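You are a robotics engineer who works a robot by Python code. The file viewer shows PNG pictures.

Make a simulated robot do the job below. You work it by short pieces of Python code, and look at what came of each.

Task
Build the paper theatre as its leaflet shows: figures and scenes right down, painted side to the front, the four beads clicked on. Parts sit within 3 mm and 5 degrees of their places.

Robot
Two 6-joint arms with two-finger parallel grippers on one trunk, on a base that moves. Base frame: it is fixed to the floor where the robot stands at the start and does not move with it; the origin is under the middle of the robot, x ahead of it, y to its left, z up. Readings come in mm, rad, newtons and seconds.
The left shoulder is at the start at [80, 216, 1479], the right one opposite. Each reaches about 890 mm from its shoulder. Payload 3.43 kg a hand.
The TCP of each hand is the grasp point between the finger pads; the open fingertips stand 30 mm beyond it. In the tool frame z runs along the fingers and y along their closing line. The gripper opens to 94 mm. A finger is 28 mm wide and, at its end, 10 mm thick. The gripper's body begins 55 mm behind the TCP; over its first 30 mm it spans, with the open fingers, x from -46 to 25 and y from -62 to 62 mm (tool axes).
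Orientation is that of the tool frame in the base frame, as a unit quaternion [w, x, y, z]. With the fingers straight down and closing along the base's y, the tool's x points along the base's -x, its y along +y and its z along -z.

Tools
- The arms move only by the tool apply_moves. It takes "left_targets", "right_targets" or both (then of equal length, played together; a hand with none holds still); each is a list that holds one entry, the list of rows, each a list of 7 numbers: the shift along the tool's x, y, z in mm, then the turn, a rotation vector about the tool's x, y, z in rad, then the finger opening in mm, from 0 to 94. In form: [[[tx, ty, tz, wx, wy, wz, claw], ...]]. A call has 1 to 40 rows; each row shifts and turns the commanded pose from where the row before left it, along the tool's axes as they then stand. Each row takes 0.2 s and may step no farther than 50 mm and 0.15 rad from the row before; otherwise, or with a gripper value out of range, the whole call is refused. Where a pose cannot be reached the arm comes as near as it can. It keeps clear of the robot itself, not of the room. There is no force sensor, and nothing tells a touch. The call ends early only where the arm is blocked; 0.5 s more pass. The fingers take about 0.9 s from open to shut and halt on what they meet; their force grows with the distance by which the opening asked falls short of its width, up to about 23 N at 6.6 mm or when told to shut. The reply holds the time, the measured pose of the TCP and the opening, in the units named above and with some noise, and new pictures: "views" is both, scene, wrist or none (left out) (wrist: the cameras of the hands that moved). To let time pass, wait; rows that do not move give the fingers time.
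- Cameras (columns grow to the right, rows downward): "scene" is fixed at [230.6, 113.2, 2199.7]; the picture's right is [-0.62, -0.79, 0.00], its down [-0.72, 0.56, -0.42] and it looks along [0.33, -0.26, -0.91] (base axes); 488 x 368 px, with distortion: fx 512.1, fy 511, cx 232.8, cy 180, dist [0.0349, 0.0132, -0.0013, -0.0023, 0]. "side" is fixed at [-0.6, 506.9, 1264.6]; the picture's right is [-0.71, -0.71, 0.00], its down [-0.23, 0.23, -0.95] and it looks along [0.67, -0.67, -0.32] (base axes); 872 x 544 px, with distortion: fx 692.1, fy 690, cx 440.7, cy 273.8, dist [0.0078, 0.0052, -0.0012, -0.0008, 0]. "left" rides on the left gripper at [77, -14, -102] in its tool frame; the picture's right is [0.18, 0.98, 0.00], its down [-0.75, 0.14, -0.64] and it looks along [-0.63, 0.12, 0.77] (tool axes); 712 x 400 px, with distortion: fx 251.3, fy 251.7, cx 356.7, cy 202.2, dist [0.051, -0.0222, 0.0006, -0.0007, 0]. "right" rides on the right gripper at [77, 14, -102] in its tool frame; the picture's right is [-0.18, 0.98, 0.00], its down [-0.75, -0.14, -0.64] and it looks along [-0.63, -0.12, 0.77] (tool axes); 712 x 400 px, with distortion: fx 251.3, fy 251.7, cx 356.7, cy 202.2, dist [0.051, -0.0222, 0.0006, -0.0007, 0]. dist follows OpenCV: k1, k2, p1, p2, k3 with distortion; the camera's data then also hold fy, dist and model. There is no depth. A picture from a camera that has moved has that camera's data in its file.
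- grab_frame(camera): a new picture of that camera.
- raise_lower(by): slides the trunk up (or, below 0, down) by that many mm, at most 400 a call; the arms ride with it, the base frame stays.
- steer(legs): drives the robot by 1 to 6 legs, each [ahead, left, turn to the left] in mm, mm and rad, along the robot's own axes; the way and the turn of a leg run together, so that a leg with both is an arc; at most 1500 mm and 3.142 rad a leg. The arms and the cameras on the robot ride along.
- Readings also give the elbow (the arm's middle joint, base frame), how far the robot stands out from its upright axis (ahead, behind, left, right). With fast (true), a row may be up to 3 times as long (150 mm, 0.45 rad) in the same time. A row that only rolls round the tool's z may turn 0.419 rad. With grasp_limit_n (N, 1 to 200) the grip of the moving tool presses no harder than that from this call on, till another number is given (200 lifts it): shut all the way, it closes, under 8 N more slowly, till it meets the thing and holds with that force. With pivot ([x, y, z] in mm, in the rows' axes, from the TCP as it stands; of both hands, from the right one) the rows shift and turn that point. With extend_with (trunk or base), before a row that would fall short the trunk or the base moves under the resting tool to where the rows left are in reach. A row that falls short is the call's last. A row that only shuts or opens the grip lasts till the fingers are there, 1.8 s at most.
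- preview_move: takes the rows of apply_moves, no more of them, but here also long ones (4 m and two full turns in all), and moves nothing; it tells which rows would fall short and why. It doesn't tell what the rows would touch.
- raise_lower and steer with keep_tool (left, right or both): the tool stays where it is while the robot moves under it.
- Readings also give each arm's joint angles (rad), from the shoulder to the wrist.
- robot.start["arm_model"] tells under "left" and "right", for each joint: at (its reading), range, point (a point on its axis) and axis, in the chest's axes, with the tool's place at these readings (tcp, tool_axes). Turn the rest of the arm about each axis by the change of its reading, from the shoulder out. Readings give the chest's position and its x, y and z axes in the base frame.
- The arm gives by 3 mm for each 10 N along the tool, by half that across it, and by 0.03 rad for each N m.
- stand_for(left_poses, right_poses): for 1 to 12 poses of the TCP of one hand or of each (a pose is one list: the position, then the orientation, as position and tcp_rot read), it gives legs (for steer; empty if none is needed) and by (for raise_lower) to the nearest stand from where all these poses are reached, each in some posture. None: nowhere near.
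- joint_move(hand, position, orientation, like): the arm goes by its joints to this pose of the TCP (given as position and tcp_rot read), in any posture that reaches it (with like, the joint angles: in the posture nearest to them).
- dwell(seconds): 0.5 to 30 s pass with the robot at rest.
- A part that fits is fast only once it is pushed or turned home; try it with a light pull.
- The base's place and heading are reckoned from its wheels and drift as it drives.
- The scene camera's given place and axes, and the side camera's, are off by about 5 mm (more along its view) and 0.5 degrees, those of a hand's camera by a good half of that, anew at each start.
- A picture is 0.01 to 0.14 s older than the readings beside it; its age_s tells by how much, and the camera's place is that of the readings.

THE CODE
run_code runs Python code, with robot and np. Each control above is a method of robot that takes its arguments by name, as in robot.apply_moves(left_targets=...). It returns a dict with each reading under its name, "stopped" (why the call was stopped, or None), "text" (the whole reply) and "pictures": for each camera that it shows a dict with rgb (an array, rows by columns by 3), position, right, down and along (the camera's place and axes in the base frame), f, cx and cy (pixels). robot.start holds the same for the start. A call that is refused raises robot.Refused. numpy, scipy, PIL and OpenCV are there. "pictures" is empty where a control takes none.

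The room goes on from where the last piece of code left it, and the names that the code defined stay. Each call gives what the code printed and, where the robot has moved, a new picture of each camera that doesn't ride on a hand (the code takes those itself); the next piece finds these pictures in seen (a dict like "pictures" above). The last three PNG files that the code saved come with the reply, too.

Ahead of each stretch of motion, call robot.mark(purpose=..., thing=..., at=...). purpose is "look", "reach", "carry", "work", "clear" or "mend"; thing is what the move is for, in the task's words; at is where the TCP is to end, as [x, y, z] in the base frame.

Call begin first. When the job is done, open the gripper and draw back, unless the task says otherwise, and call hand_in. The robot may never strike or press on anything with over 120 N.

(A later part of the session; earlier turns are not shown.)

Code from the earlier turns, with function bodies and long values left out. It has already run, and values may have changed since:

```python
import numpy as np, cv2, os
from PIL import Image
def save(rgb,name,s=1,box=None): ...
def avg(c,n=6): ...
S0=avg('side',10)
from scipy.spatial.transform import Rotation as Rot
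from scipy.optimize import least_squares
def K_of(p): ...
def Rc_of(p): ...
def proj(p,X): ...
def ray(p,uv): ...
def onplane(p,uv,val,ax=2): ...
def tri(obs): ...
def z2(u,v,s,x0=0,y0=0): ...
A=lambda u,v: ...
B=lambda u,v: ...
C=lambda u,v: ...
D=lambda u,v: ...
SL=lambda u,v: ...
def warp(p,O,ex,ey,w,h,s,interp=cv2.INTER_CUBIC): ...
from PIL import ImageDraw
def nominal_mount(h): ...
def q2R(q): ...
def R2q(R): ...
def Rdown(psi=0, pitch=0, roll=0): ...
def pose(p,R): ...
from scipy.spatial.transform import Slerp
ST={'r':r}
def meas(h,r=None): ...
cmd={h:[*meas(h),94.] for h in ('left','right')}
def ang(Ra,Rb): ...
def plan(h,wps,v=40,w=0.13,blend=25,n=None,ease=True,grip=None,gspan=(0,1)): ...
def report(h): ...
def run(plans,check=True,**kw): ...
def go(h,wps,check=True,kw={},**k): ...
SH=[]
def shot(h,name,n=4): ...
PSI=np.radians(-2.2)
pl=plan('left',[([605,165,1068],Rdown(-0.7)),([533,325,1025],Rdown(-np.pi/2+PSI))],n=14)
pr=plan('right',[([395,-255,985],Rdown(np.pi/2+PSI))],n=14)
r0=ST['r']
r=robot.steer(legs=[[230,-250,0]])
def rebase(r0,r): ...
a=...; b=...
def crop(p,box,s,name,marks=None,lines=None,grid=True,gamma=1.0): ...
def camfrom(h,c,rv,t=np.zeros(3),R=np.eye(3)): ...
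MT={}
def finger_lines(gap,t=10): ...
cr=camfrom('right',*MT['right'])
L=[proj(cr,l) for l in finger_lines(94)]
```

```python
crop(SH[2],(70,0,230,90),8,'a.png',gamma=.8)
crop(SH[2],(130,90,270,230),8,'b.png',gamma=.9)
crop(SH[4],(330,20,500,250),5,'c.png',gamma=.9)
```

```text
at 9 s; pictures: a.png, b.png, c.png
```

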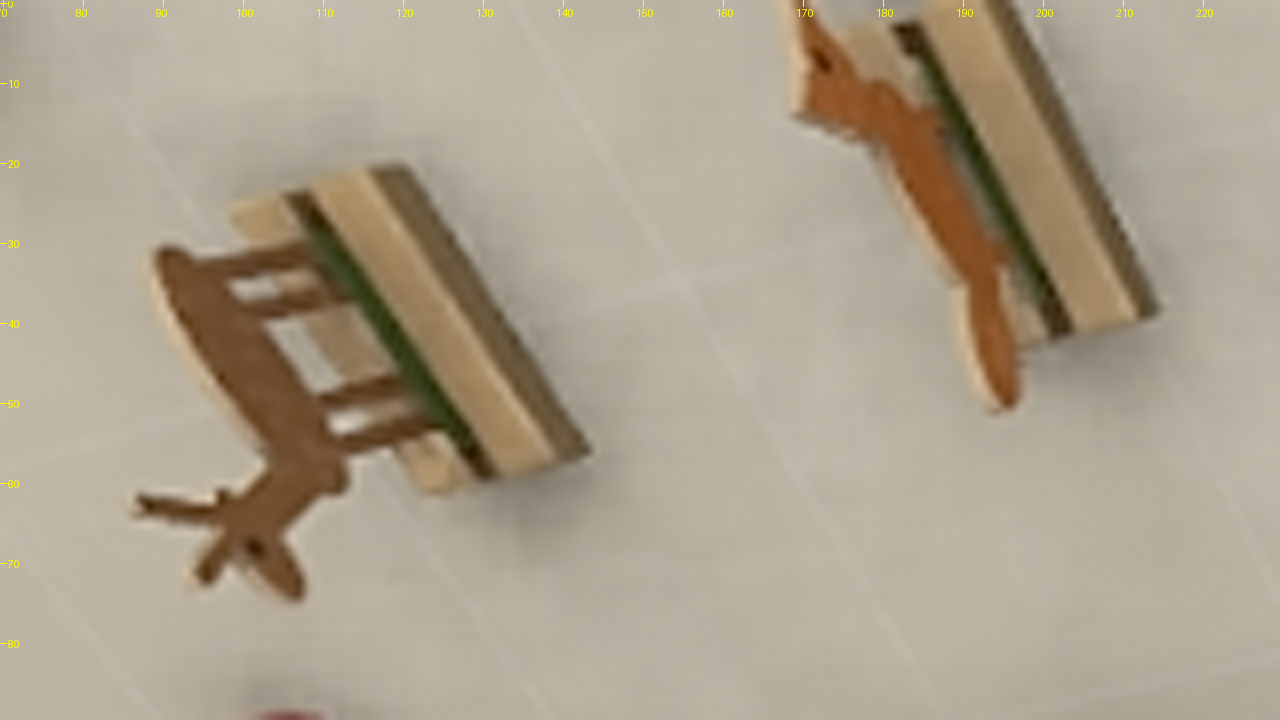

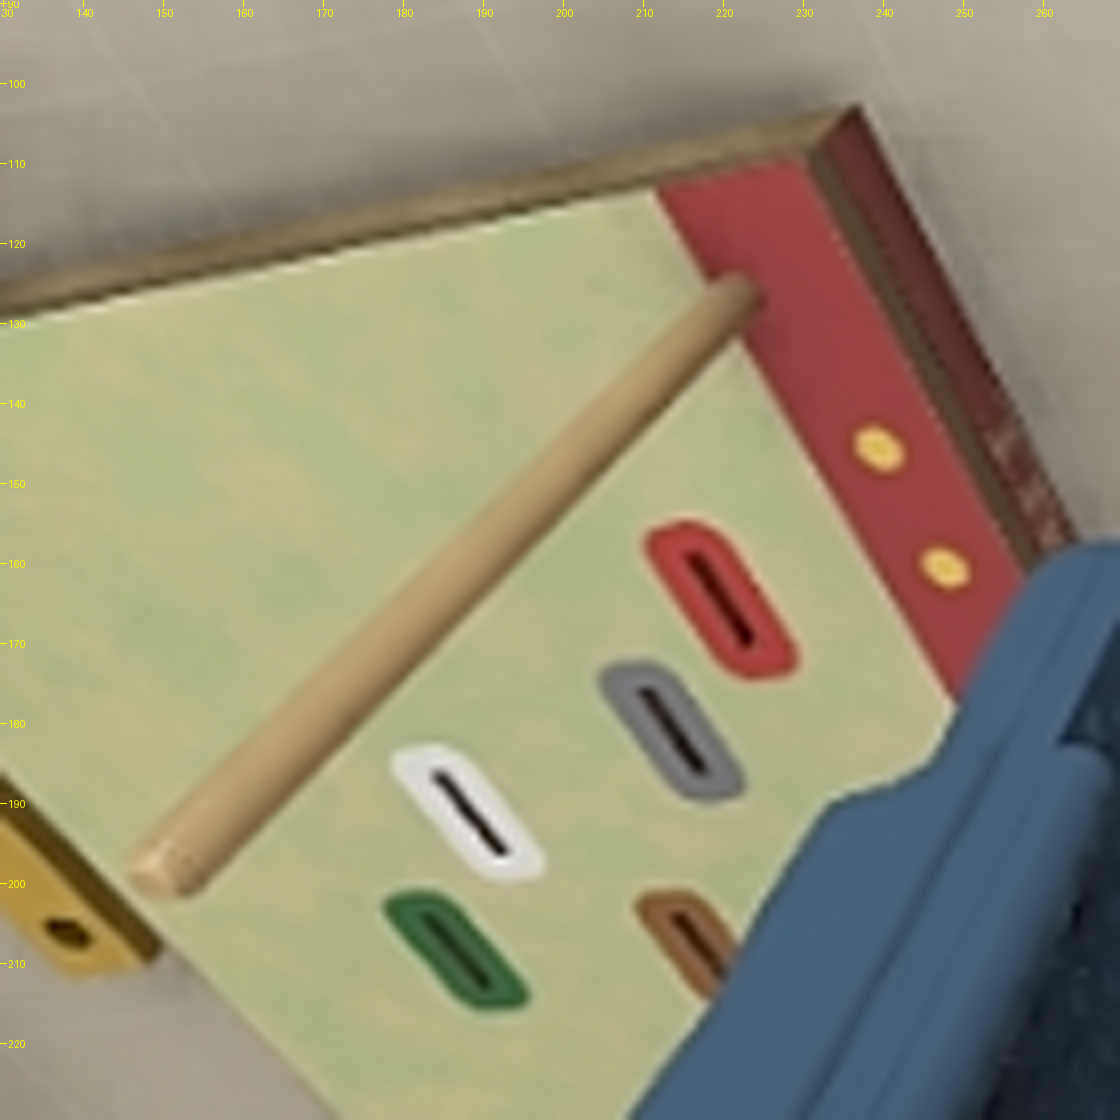

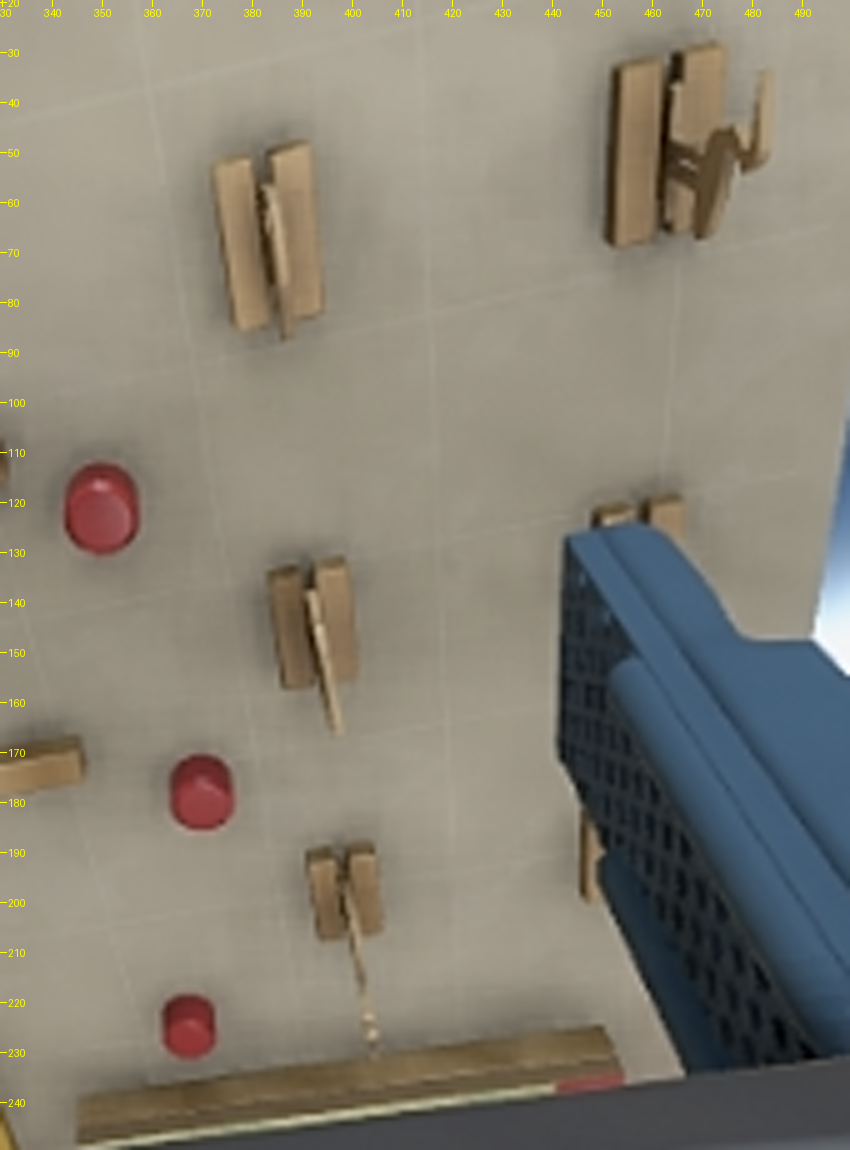

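```python
def tile(ims,name,cols=None):
    cols=cols or len(ims); w=max(i.width for i in ims); h=max(i.height for i in ims); rows=(len(ims)+cols-1)//cols
    T=Image.new('RGB',(w*cols+4*(cols-1),h*rows+4*(rows-1)),(255,255,255))
    for k,i in enumerate(ims): T.paste(i,((k%cols)*(w+4),(k//cols)*(h+4)))
    T.save(name)
def around(p,uv,r=15,s=10,**k):
    u,v=int(round(uv[0])),int(round(uv[1])); H,W=p['rgb'].shape[:2]
    u=min(max(u,r),W-r); v=min(max(v,r),H-r)
    return crop(p,(u-r,v-r,u+r,v+r),s,None,**k)
scrR=[D(401,589),D(530,573),D(870,534),D(1031,517)]; scrL=[D(406,503),D(561,519),D(891,556),D(1016,571)]
cR=[(274.6,157.3),(290.7,191.8),(442.6,126.8),(441.3,170.5)]; cL=[D(542,252),D(545,335),D(875,310),D(845,378)]
tile([around(SH[4],q,17,10,marks=[q],gamma=.6) for q in scrR+cR],'a.png',4)
tile([around(SH[1],q,17,10,marks=[q],gamma=.6) for q in scrL]+[around(SH[5],q,17,10,marks=[q],gamma=.6) for q in cL]+[around(SH[3],q,17,10,marks=[q],gamma=.6) for q in cL],'b.png',4)
```

```text
at 9 s; pictures: a.png, b.png
```

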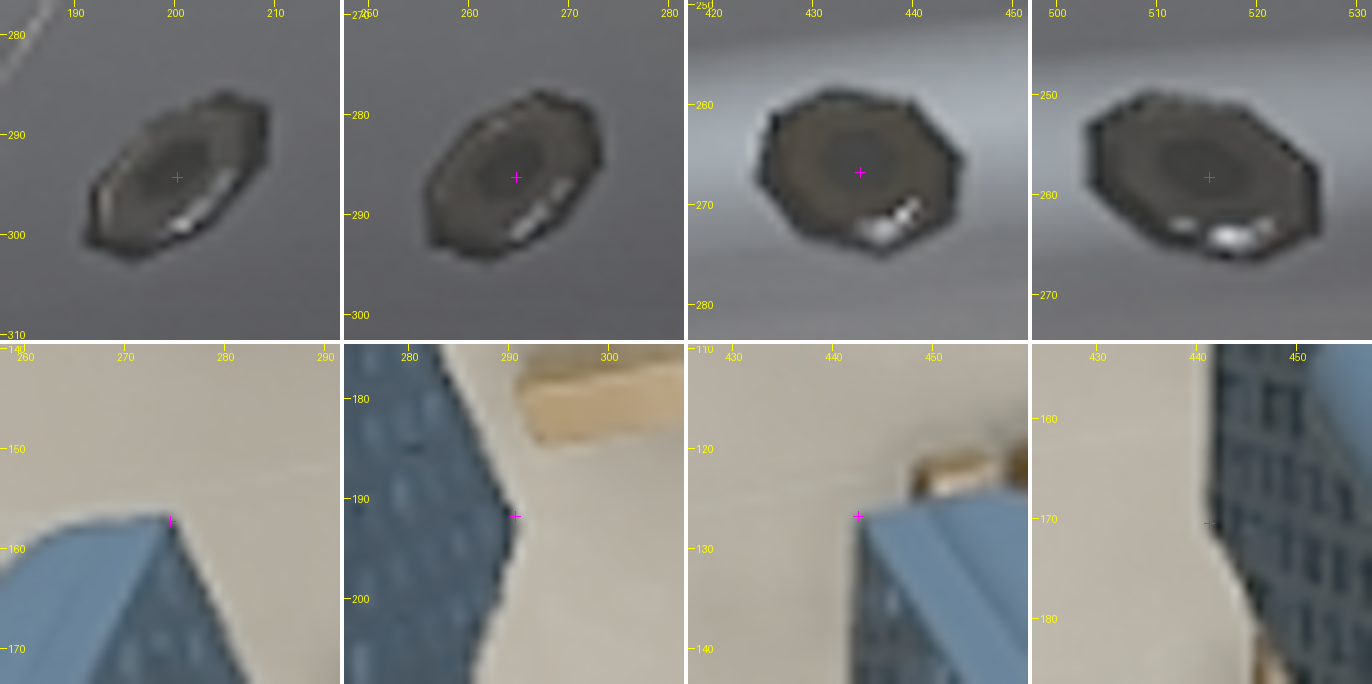

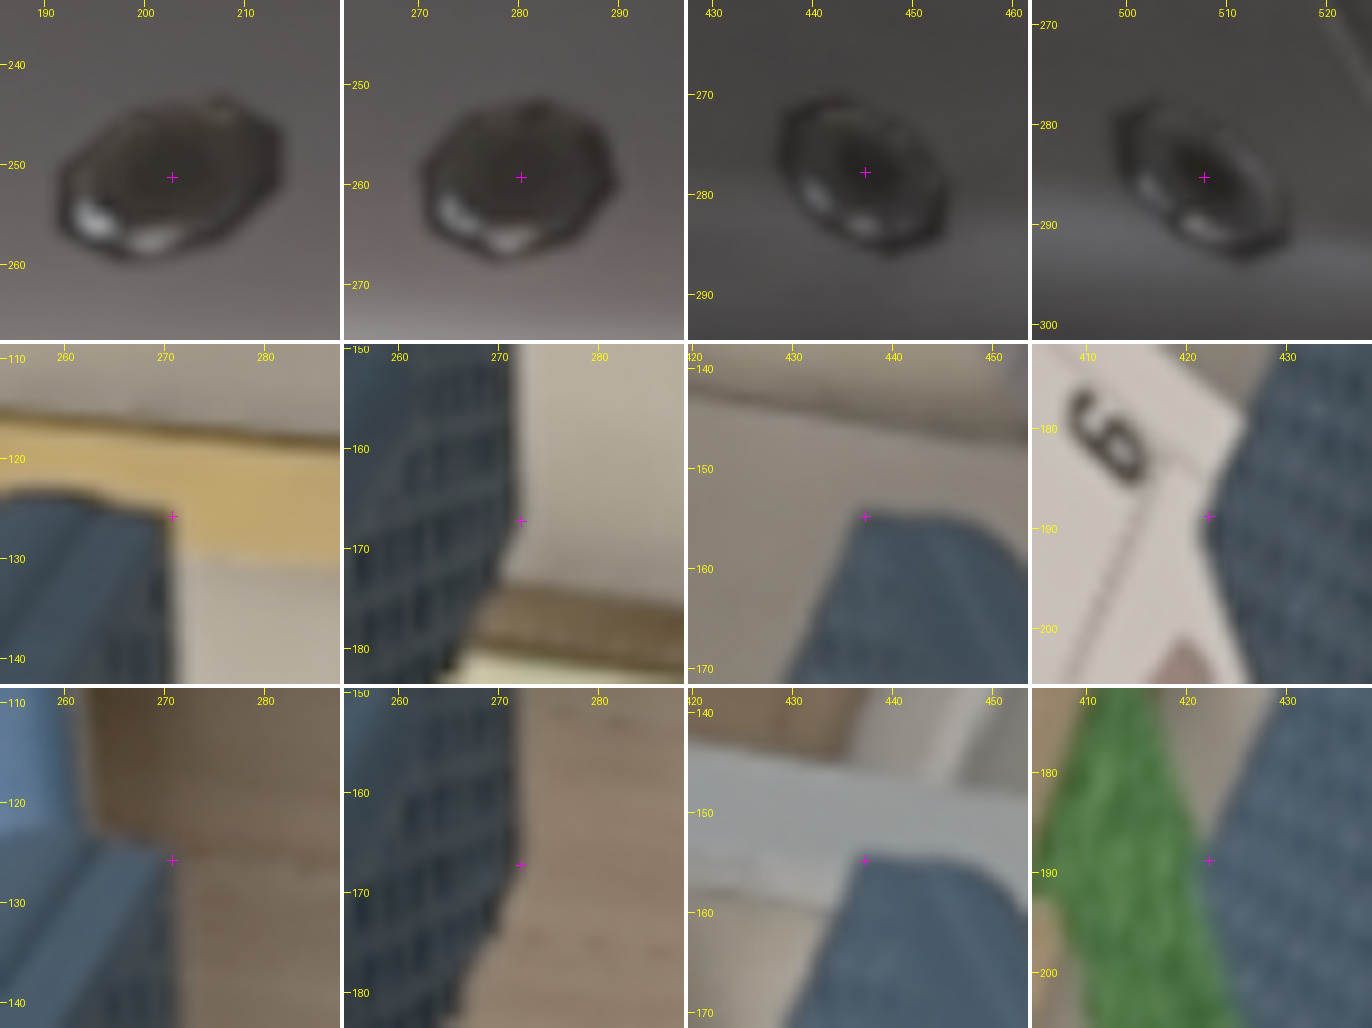

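```python
scrR=[(200.1,294.1),(264.4,286.1),(434.7,266.6),(514.8,258.1)]; scrL=[(202.6,251.2),(280.1,259.1),(445.0,277.8),(507.6,285.3)]
cR=[(274.8,156.9),(291.2,192.3),(442.3,126.6),(441.2,170.5)]; cL=[(270.6,125.6),(272.5,168.0),(436.0,154.3),(421.0,189.6)]
MT0={h:[MT[h][0].copy(),MT[h][1].copy()] for h in MT}
def mount_from(h,d): return [MT0[h][0]+d[:3],(Rot.from_rotvec(d[3:]/1000)*Rot.from_rotvec(MT0[h][1])).as_rotvec()]
def grip_res(dR,dL,g):
    a,b,zs,xs,hw,hg=g; res=[]
    Xs=[[xs,-a,zs],[xs,-b,zs],[xs,b,zs],[xs,a,zs]]; Xc=[[hw,-hg,30],[-hw,-hg,30],[hw,hg,30],[-hw,hg,30]]
    for h,d,sc,cc in(('right',dR,scrR,cR),('left',dL,scrL,cL)):
        c=camfrom(h,*mount_from(h,d))
        res+=[((proj(c,Xs)-sc)/.25).ravel(),((proj(c,Xc)-cc)/.35).ravel(),d[:3]/2.,d[3:]/4.]
    res.append([(xs-24)/3,(hw-14)/1,(hg-47)/1])
    return np.concatenate(res)
o=least_squares(lambda x:grip_res(x[:6],x[6:12],x[12:]),np.r_[np.zeros(12),40,22,-62,25,14,47])
print(o.x,o.cost); print(o.fun); print(np.sqrt(np.diag(np.linalg.inv(o.jac.T@o.jac))))
GF=o.x.copy()
MT={'right':mount_from('right',o.x[:6]),'left':mount_from('left',o.x[6:12])}
def calcam(s,src='both'):
    h=s['hand']; t,R=s['tcp']
    R2=Rc_of(s).T@Rot.from_rotvec(MT0[h][1]).as_matrix(); t2=s['position']-R2@MT0[h][0]
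    if src=='cam': t,R=t2,R2
    elif src=='both': t=(t+t2)/2; R=Rot.from_matrix([R,R2]).mean().as_matrix()
    c=camfrom(h,*MT[h],t,R); c.update(rgb=s['rgb'],tool=(t,R),hand=h); return c
for src in('tcp','cam'):
    c4=calcam(SH[4],src); c2=calcam(SH[2],src); c0=calcam(SH[0],src)
    print(src,c4['tool'][0])
    for nm,uv in(('tree',(392,144.5)),('mush',(383.3,66.5)),('heron',(463,48.5)),('deer',(398.5,198))):
        print(nm,onplane(c4,uv,813))
    print('tree top',tri([(c4,(397.3,166.3)),(c0,D(862,444))]),tri([(c4,(397.3,166.3)),(S0,A(976,383))]))
    print('deer stand corners',tri([(c4,(404.2,188.2)),(c2,(115.5,20.4))]),tri([(c4,(406,205.8)),(c2,(139.3,57.3))]))
    print('slots',tri([(c2,(186.6,208.4)),(c0,D(1199,426))]),tri([(c2,(219.6,164.6)),(c0,D(1168,351))]))
```

```text
[  0.41  -1.66   1.76  -2.51  -1.38  -2.65   0.74   1.84  -0.51   0.13   1.31  -1.39  38.97  21.35 -64.01  24.84  13.56  47.68] 15.165810882126168
[-0.46 -0.12  0.32 -0.1   0.14 -0.31 -0.22  0.55  0.22 -0.92  0.35  1.77  0.61  1.59 -0.55 -2.78  0.21 -0.83  0.88 -0.63 -0.34 -0.66 -0.4   0.36  0.21  0.39
  0.48 -0.49 -0.52 -0.4   0.62 -0.07 -0.04 -0.99  1.42 -0.45 -1.17  1.9   0.37  0.92 -0.25  0.03  0.33 -0.35  0.28 -0.44  0.68]
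[0.74 0.3  1.11 2.74 1.83 1.   0.74 0.29 1.13 2.73 1.83 1.   0.58 0.32 0.91 0.71 0.14 0.4 ]
tcp [ 625.5 -501.4  983.4]
tree [ 599.41 -434.28  813.  ]
mush [ 596.98 -517.08  813.  ]
heron [ 523.56 -514.85  813.  ]
deer [ 601.31 -351.85  813.  ]
tree top (array([ 598.75, -426.93,  850.03]), array([-0.03,  0.2 , -0.25, -0.13])) (array([ 599.53, -430.52,  855.76]), array([-0.48,  0.41,  0.94,  0.34]))
deer stand corners (array([ 593.07, -357.65,  804.56]), array([-1.05,  1.77,  0.67, -1.14])) (array([ 593.18, -327.68,  806.51]), array([-0.56,  1.  ,  0.37, -0.65]))
slots (array([ 658.67, -158.03,  820.65]), array([ 0.11, -0.07, -0.  ,  0.18])) (array([ 572.55, -212.94,  825.5 ]), array([ 0.39, -0.14, -0.03,  0.54]))
cam [ 623.72 -501.12  984.26]
tree [ 597.44 -433.66  813.  ]
mush [ 595.05 -516.71  813.  ]
heron [ 521.37 -514.5   813.  ]
deer [ 599.31 -351.01  813.  ]
tree top (array([ 596.82, -425.86,  849.72]), array([-0.04,  0.32, -0.38, -0.2 ])) (array([ 597.92, -429.73,  856.04]), array([-0.76,  0.65,  1.49,  0.54]))
deer stand corners (array([ 590.71, -356.25,  803.3 ]), array([-0.9 ,  1.52,  0.56, -0.97])) (array([ 590.77, -326.37,  805.46]), array([-0.39,  0.7 ,  0.25, -0.46]))
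slots (array([ 656.77, -157.23,  819.44]), array([-0.07,  0.04, -0.  , -0.11])) (array([ 570.45, -212.29,  824.76]), array([ 0.07, -0.03, -0.  ,  0.1 ]))
at 9 s; pictures: none, as the robot has not moved
```

```python
def anchor(h,t,R): cmd[h][0]=np.array(t,float); cmd[h][1]=np.array(R)
anchor('right',*calcam(SH[4])['tool']); anchor('left',*calcam(SH[5])['tool'])
print(1000*Rot.from_matrix(cmd['right'][1]@Rdown(np.pi/2+PSI).T).as_rotvec())
c4=calcam(SH[4])
for a,b in(((384.6,50),(388.2,83.8)),((464,31),(463,66.5)),((391,132),(393,156))):
    A_=onplane(c4,a,806);B_=onplane(c4,b,806); print(A_,B_,np.degrees(np.arctan2(-(B_-A_)[0],(B_-A_)[1])))
RF=Rdown(np.pi/2+PSI)
robot.mark(purpose='reach',thing='tree figure',at=[598,-426,905])
go('right',[([601,-438,935],RF),([598.3,-426,905],RF)],grip=24)
a=shot('right','above tree')
save(a['rgb'],'a.png',2); crop(a,(290,60,420,260),5,'b.png',gamma=.8)
```

```text
[2.56 0.28 1.89]
[ 592.38 -528.72  806.  ] [ 593.15 -498.61  806.  ] -1.4627261846076745
[ 520.05 -526.86  806.  ] [ 519.42 -497.39  806.  ] 1.2323198142341654
[ 597.2  -446.29  806.  ] [ 598.97 -414.39  806.  ] -3.167176809691956
right t 10.3 at [ 596.8 -423.6  904.1] off cmd [-1.5  2.4 -0.9] rot off(mrad) [-0.05 -2.83  4.45] gap 23.4 q [-0.14 -0.18  0.    1.85  0.   -1.67 -1.4 ] chest [228.8, -248.5, 1478.5] stopped None
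shot 6 above tree cam in tool [  76.77   15.41 -103.05]
at 10 s; pictures: scene, side, a.png, b.png
```

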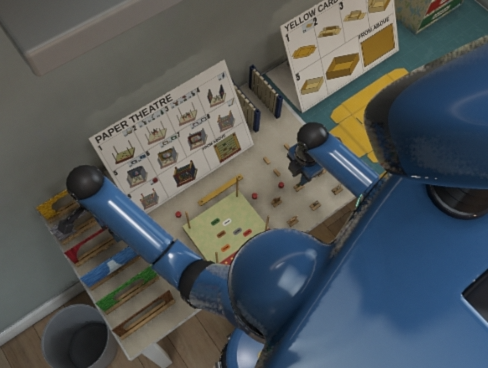

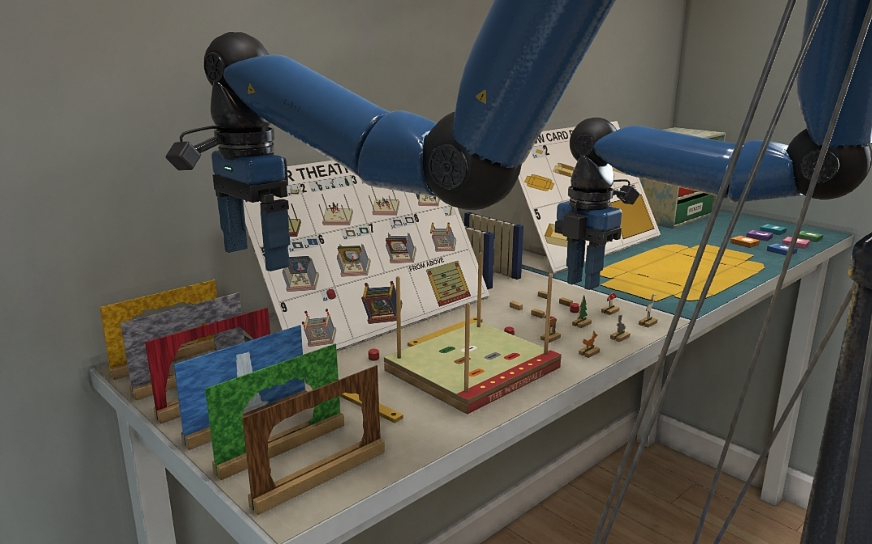

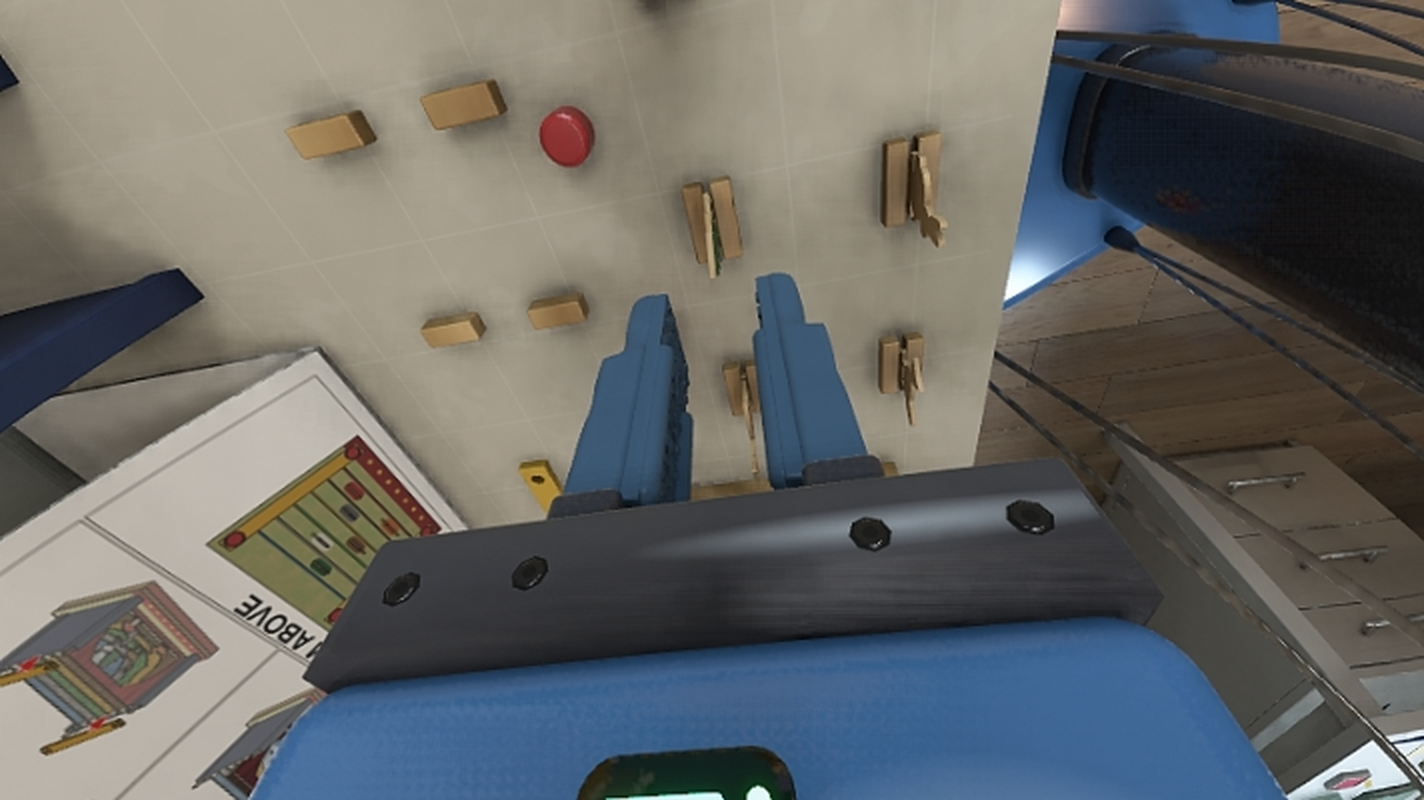

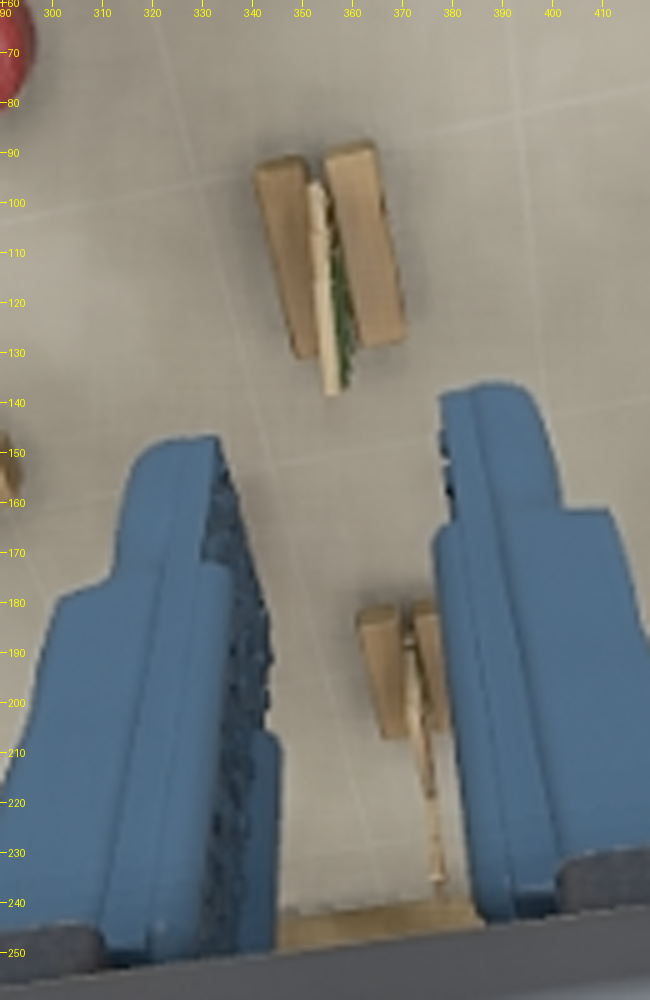

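```python
crop(SH[6],(130,25,310,185),7,'a.png',gamma=.9); crop(SH[4],(255,95,385,195),9,'b.png',gamma=.9); crop(SH[6],(330,55,490,220),7,'c.png',gamma=.9)
```

```text
at 10 s; pictures: a.png, b.png, c.png
```

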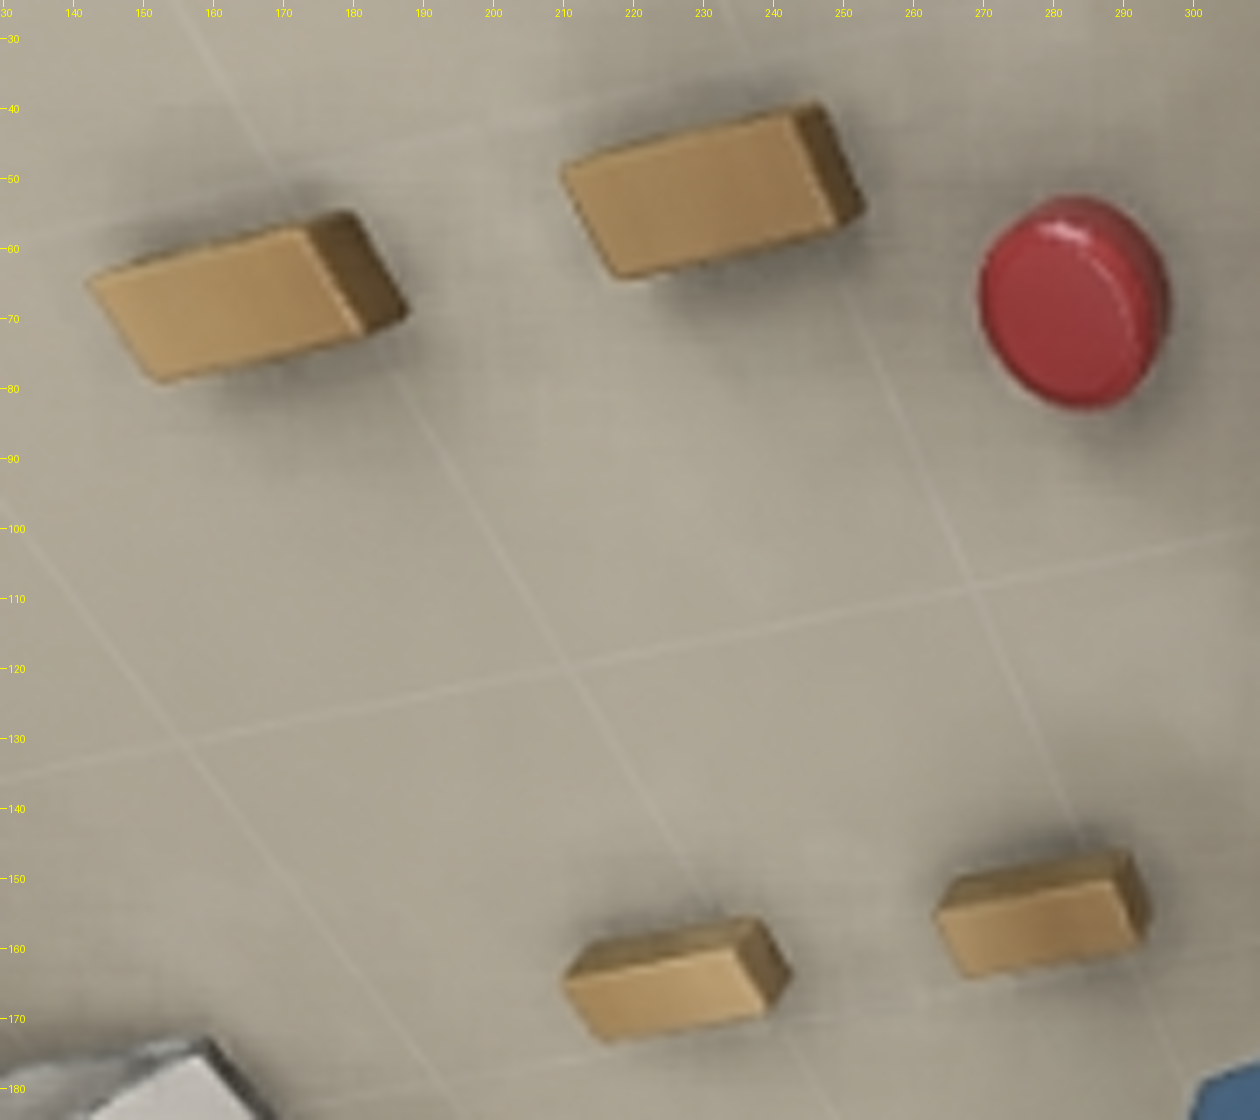

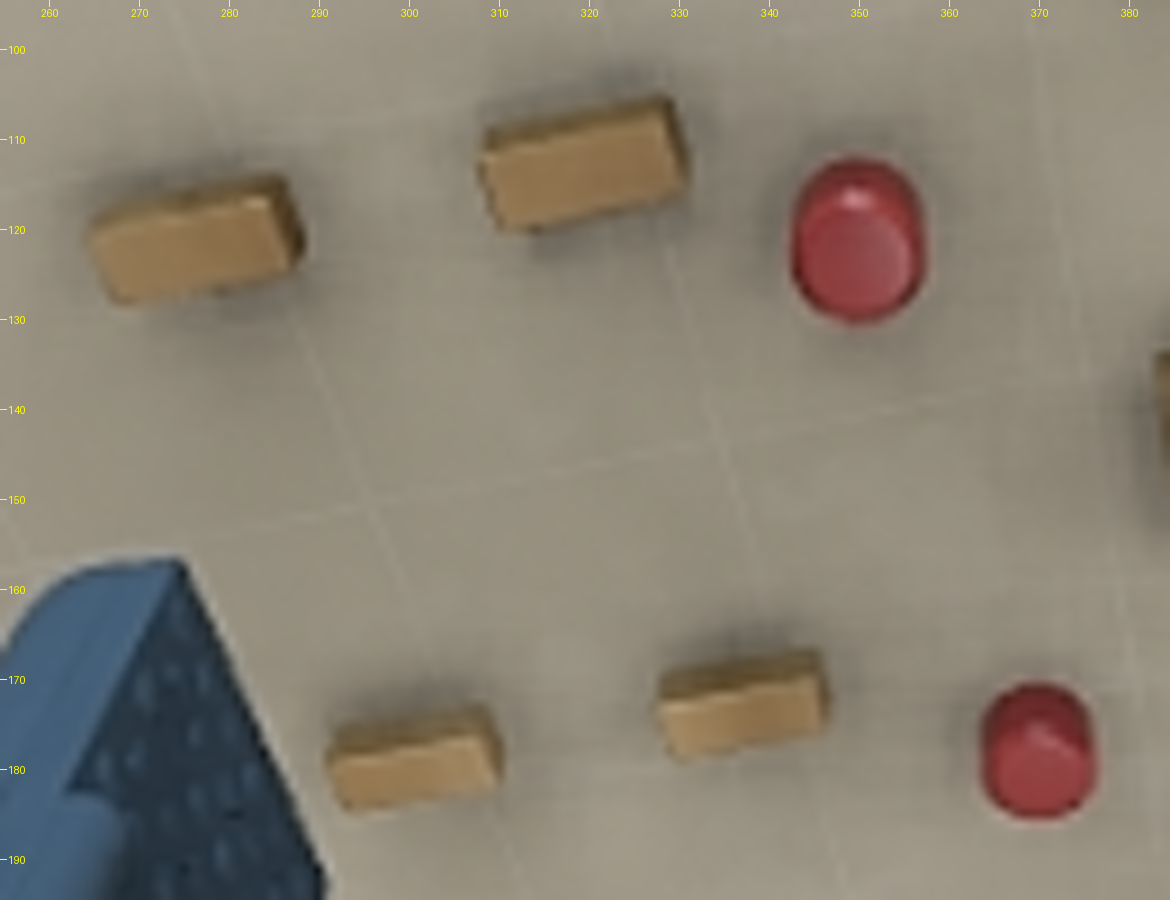

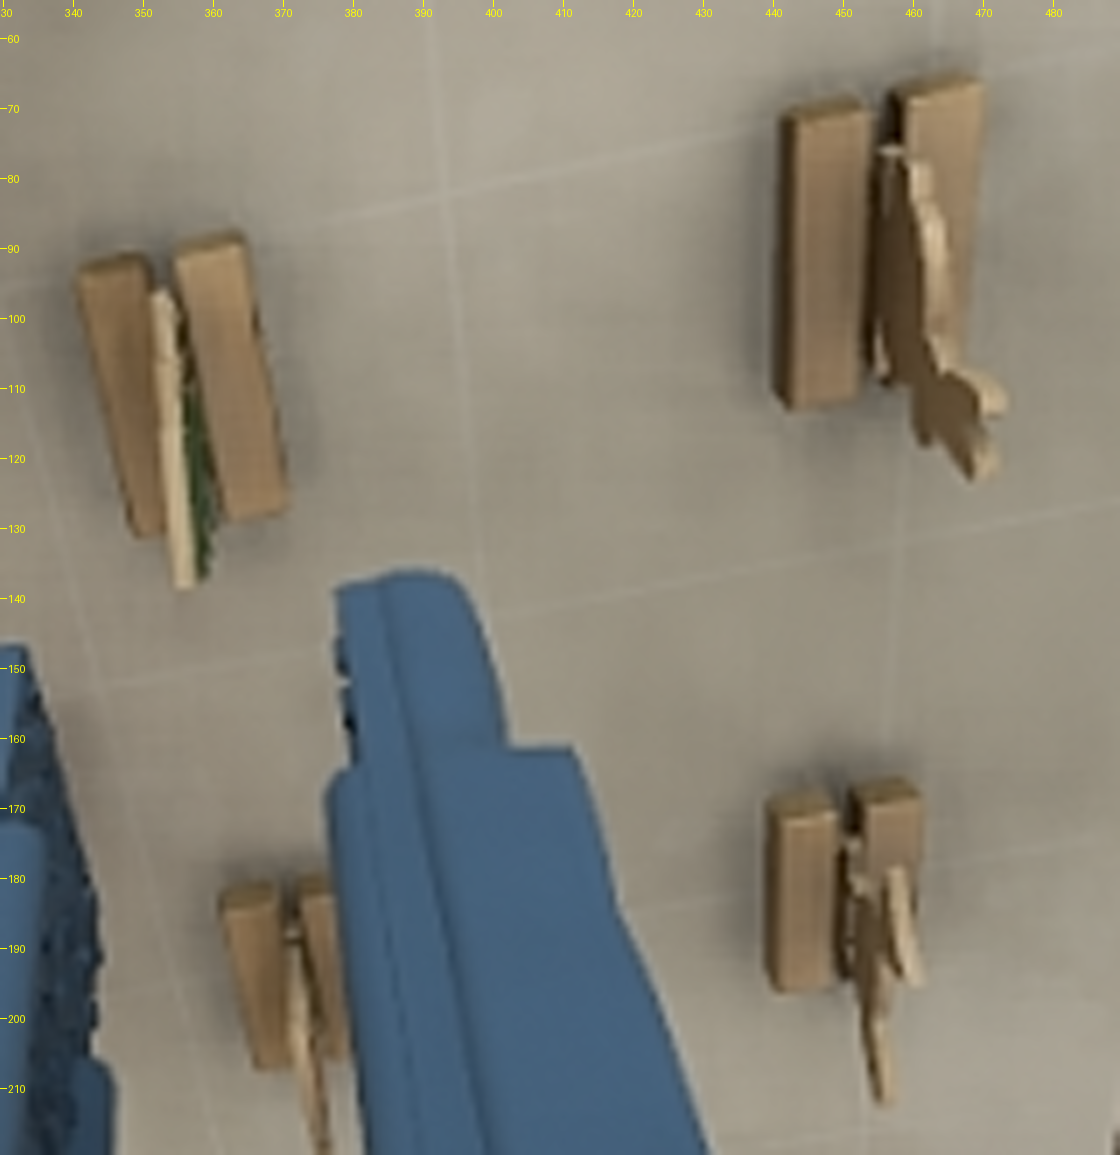

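```python
a6=lambda u,v:z2(u,v,7,130,25); b4=lambda u,v:z2(u,v,9,255,95); c6=lambda u,v:z2(u,v,7,330,55); c4z=lambda u,v:z2(u,v,5,330,20)
OB={
'g1':{6:a6(569,668),4:b4(367,497)},'g2':{6:a6(972,590),4:b4(723,437)},'g3':{6:c6(446,190),4:b4(1085,380)},
'b3a':{6:a6(85,282),4:b4(86,233)},'b3b':{6:a6(160,384),4:b4(115,308)},'b3c':{6:a6(356,209),4:b4(284,172)},
'b4a':{6:a6(558,170),4:b4(476,160)},'b4b':{6:a6(617,281),4:b4(500,237)},'b4c':{6:a6(822,100),4:b4(671,93)},
'b1a':{6:a6(560,982),4:b4(325,758)},'b1b':{6:a6(602,1044),4:b4(346,815)},'b1c':{6:a6(760,915),4:b4(487,703)},
'b2a':{6:a6(931,913),4:b4(657,705)},'b2b':{6:a6(968,980),4:b4(675,765)},'b2c':{6:a6(1128,848),4:b4(820,648)},
'treetop':{6:c6(186,588),4:c4z(338,733)},
'ts1':{6:c6(76,274),4:c4z(268,578)},'ts2':{6:c6(132,539),4:c4z(283,690)},'ts3':{6:c6(244,242),4:c4z(346,565)},'ts4':{6:c6(291,514),4:c4z(358,680)},
'ds1':{6:c6(219,903),4:c4z(305,857)},'ds2':{6:c6(258,1071),4:c4z(318,940)},
'rail':{6:D(538,479),4:D(640,463)},
}
def pert(c,d):
    t,R=c['tool']; t=t+d[:3]; R=Rot.from_rotvec(d[3:]/1000).as_matrix()@R
    o=camfrom(c['hand'],*MT[c['hand']],t,R); o.update(rgb=c['rgb'],tool=(t,R),hand=c['hand']); return o
CC={i:calcam(SH[i]) for i in(4,6)}
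names=list(OB); X0=np.array([tri([(CC[i],uv) for i,uv in OB[n].items()])[0] for n in names])
def res(x):
    cs={4:pert(CC[4],x[:6]),6:pert(CC[6],x[6:12])}; X=x[12:].reshape(-1,3); r=[x[:3]/.8,x[3:6]/2,x[6:9]/.8,x[9:12]/2]
    for k,n in enumerate(names):
        for i,uv in OB[n].items(): r.append((proj(cs[i],X[k])[0]-uv)/.3)
    return np.concatenate(r)
o=least_squares(res,np.r_[np.zeros(12),X0.ravel()],loss='soft_l1'); print(o.x[:12],o.cost)
X=o.x[12:].reshape(-1,3)
for n,x in zip(names,X): print(n,x)
print(np.linalg.norm(X[0]-X[1]),np.linalg.norm(X[2]-X[1]))
print(pert(CC[4],o.x[:6])['tool'][0],pert(CC[6],o.x[6:12])['tool'][0])
V6=pert(CC[6],o.x[6:12])
```

```text
[-0.56  0.    0.17 -0.18 -0.09  0.23  0.56 -0.   -0.17  0.26  0.35 -0.  ] 162.94176774035193
g1 [ 716.43 -445.96  800.28]
g2 [ 665.18 -445.52  803.69]
g3 [ 570.55 -458.31  855.3 ]
b3a [ 731.91 -492.53  811.42]
b3b [ 733.11 -482.84  809.61]
b3c [ 708.17 -492.03  802.7 ]
b4a [ 681.94 -491.34  812.2 ]
b4b [ 682.26 -481.88  811.62]
b4c [ 658.64 -490.88  803.43]
b1a [ 733.8  -413.11  811.28]
b1b [ 734.61 -403.21  810.75]
b1c [ 710.57 -412.42  802.42]
b2a [ 683.35 -413.14  813.4 ]
b2b [ 683.81 -402.8   812.44]
b2c [ 659.75 -412.84  805.93]
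treetop [ 597.59 -430.7   856.02]
ts1 [ 606.21 -445.78  809.04]
ts2 [ 607.16 -417.07  811.44]
ts3 [ 588.21 -445.15  809.57]
ts4 [ 588.75 -416.05  811.72]
ds1 [ 608.72 -361.66  807.5 ]
ds2 [ 609.19 -332.07  809.32]
rail [ 728.8  -308.03  808.05]
51.364804036014 108.54149100168507
[ 624.05 -501.26  984.  ] [ 596.93 -423.46  904.51]
at 10 s; pictures: none, as the robot has not moved
```

```python
anchor('right',*V6['tool'])
def with_close(pl,g=0):
    rows,end=pl; return rows+[[0,0,0,0,0,0,float(g)]],[end[0],end[1],float(g)]
robot.mark(purpose='reach',thing='tree figure',at=[597.6,-427,859])
run({'right':with_close(plan('right',[([597.6,-427,859],RF)],v=22,grip=12))})
a=shot('right','tree gripped')
save(a['rgb'],'a.png',2); crop(a,(310,80,410,260),6,'b.png',gamma=.8)
```

```text
right t 12.2 at [ 598.  -430.1  859.9] off cmd [ 0.4 -3.1  0.9] rot off(mrad) [-2.83  0.05 -6.86] gap 1.5 q [-0.11 -0.17  0.    1.7   0.   -1.52 -1.41] chest [228.6, -248.5, 1478.5] stopped None
shot 7 tree gripped cam in tool [ 78.41  14.37 -98.98]
at 12 s; pictures: scene, side, a.png, b.png
```

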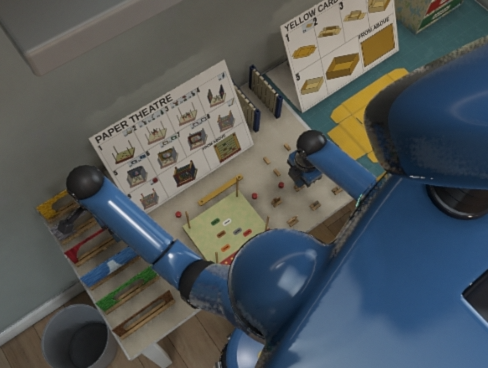

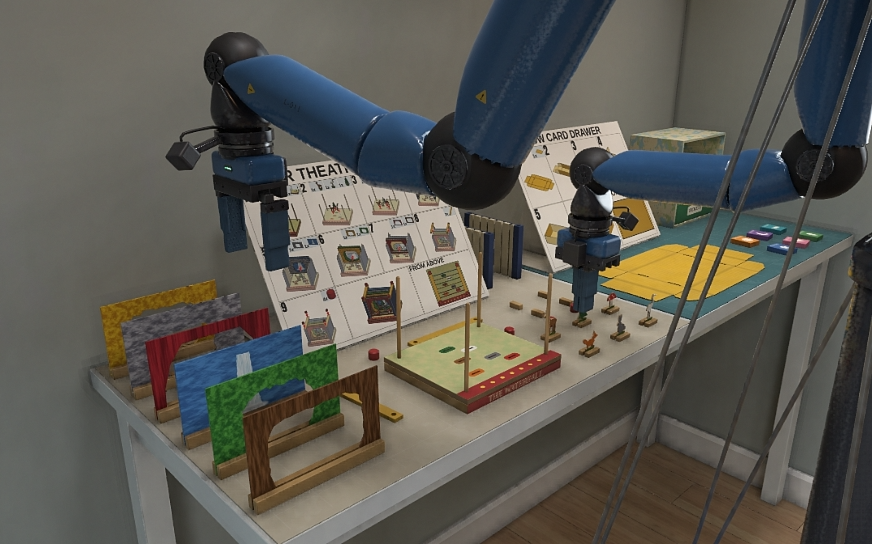

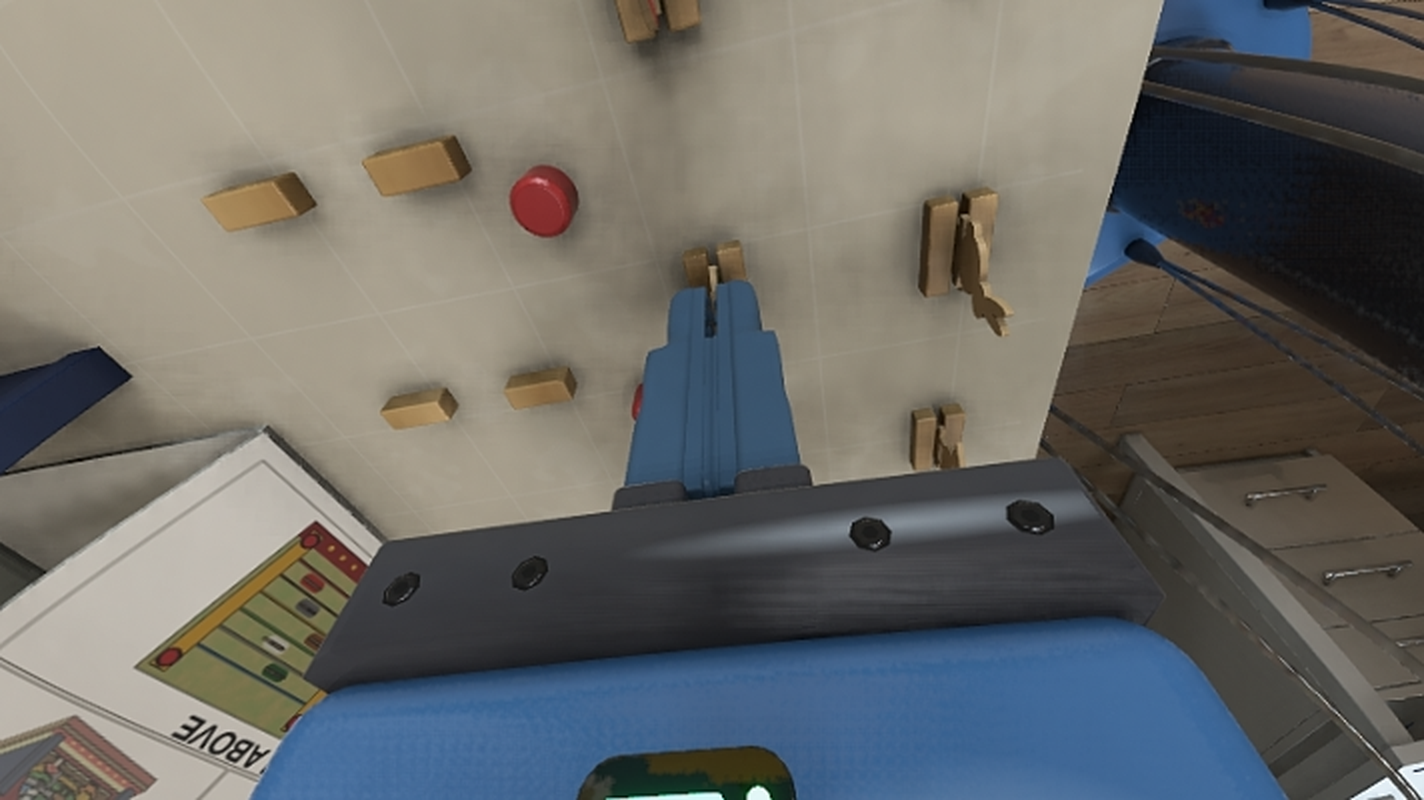

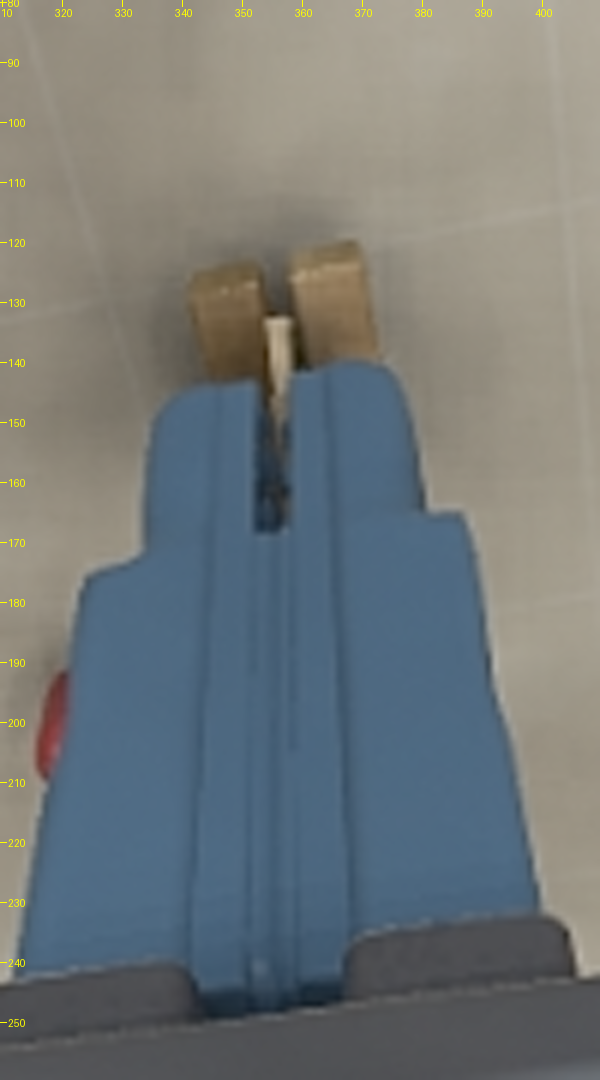

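```python
robot.mark(purpose='carry',thing='tree figure',at=[656.5,-161,908])
go('right',[([597.6,-427,925],RF),([620,-250,940],RF),([656.5,-161,908],RF)],blend=35)
a=shot('right','tree above slot')
save(a['rgb'],'a.png',2); crop(a,(290,60,450,200),8,'b.png',gamma=.9)
s=avg('side',4); crop(s,(400,260,520,380),8,'c.png')
```

```text
right t 14.9 at [ 656.8 -163.4  906.2] off cmd [ 0.3 -2.4 -1.8] rot off(mrad) [-2.83  0.05 -6.86] gap 1.2 q [-0.7   0.3   0.    1.29  0.   -1.59 -0.81] chest [228.6, -248.6, 1478.5] stopped None
shot 8 tree above slot cam in tool [  76.59   13.86 -101.58]
at 15 s; pictures: scene, side, a.png, b.png, c.png
```

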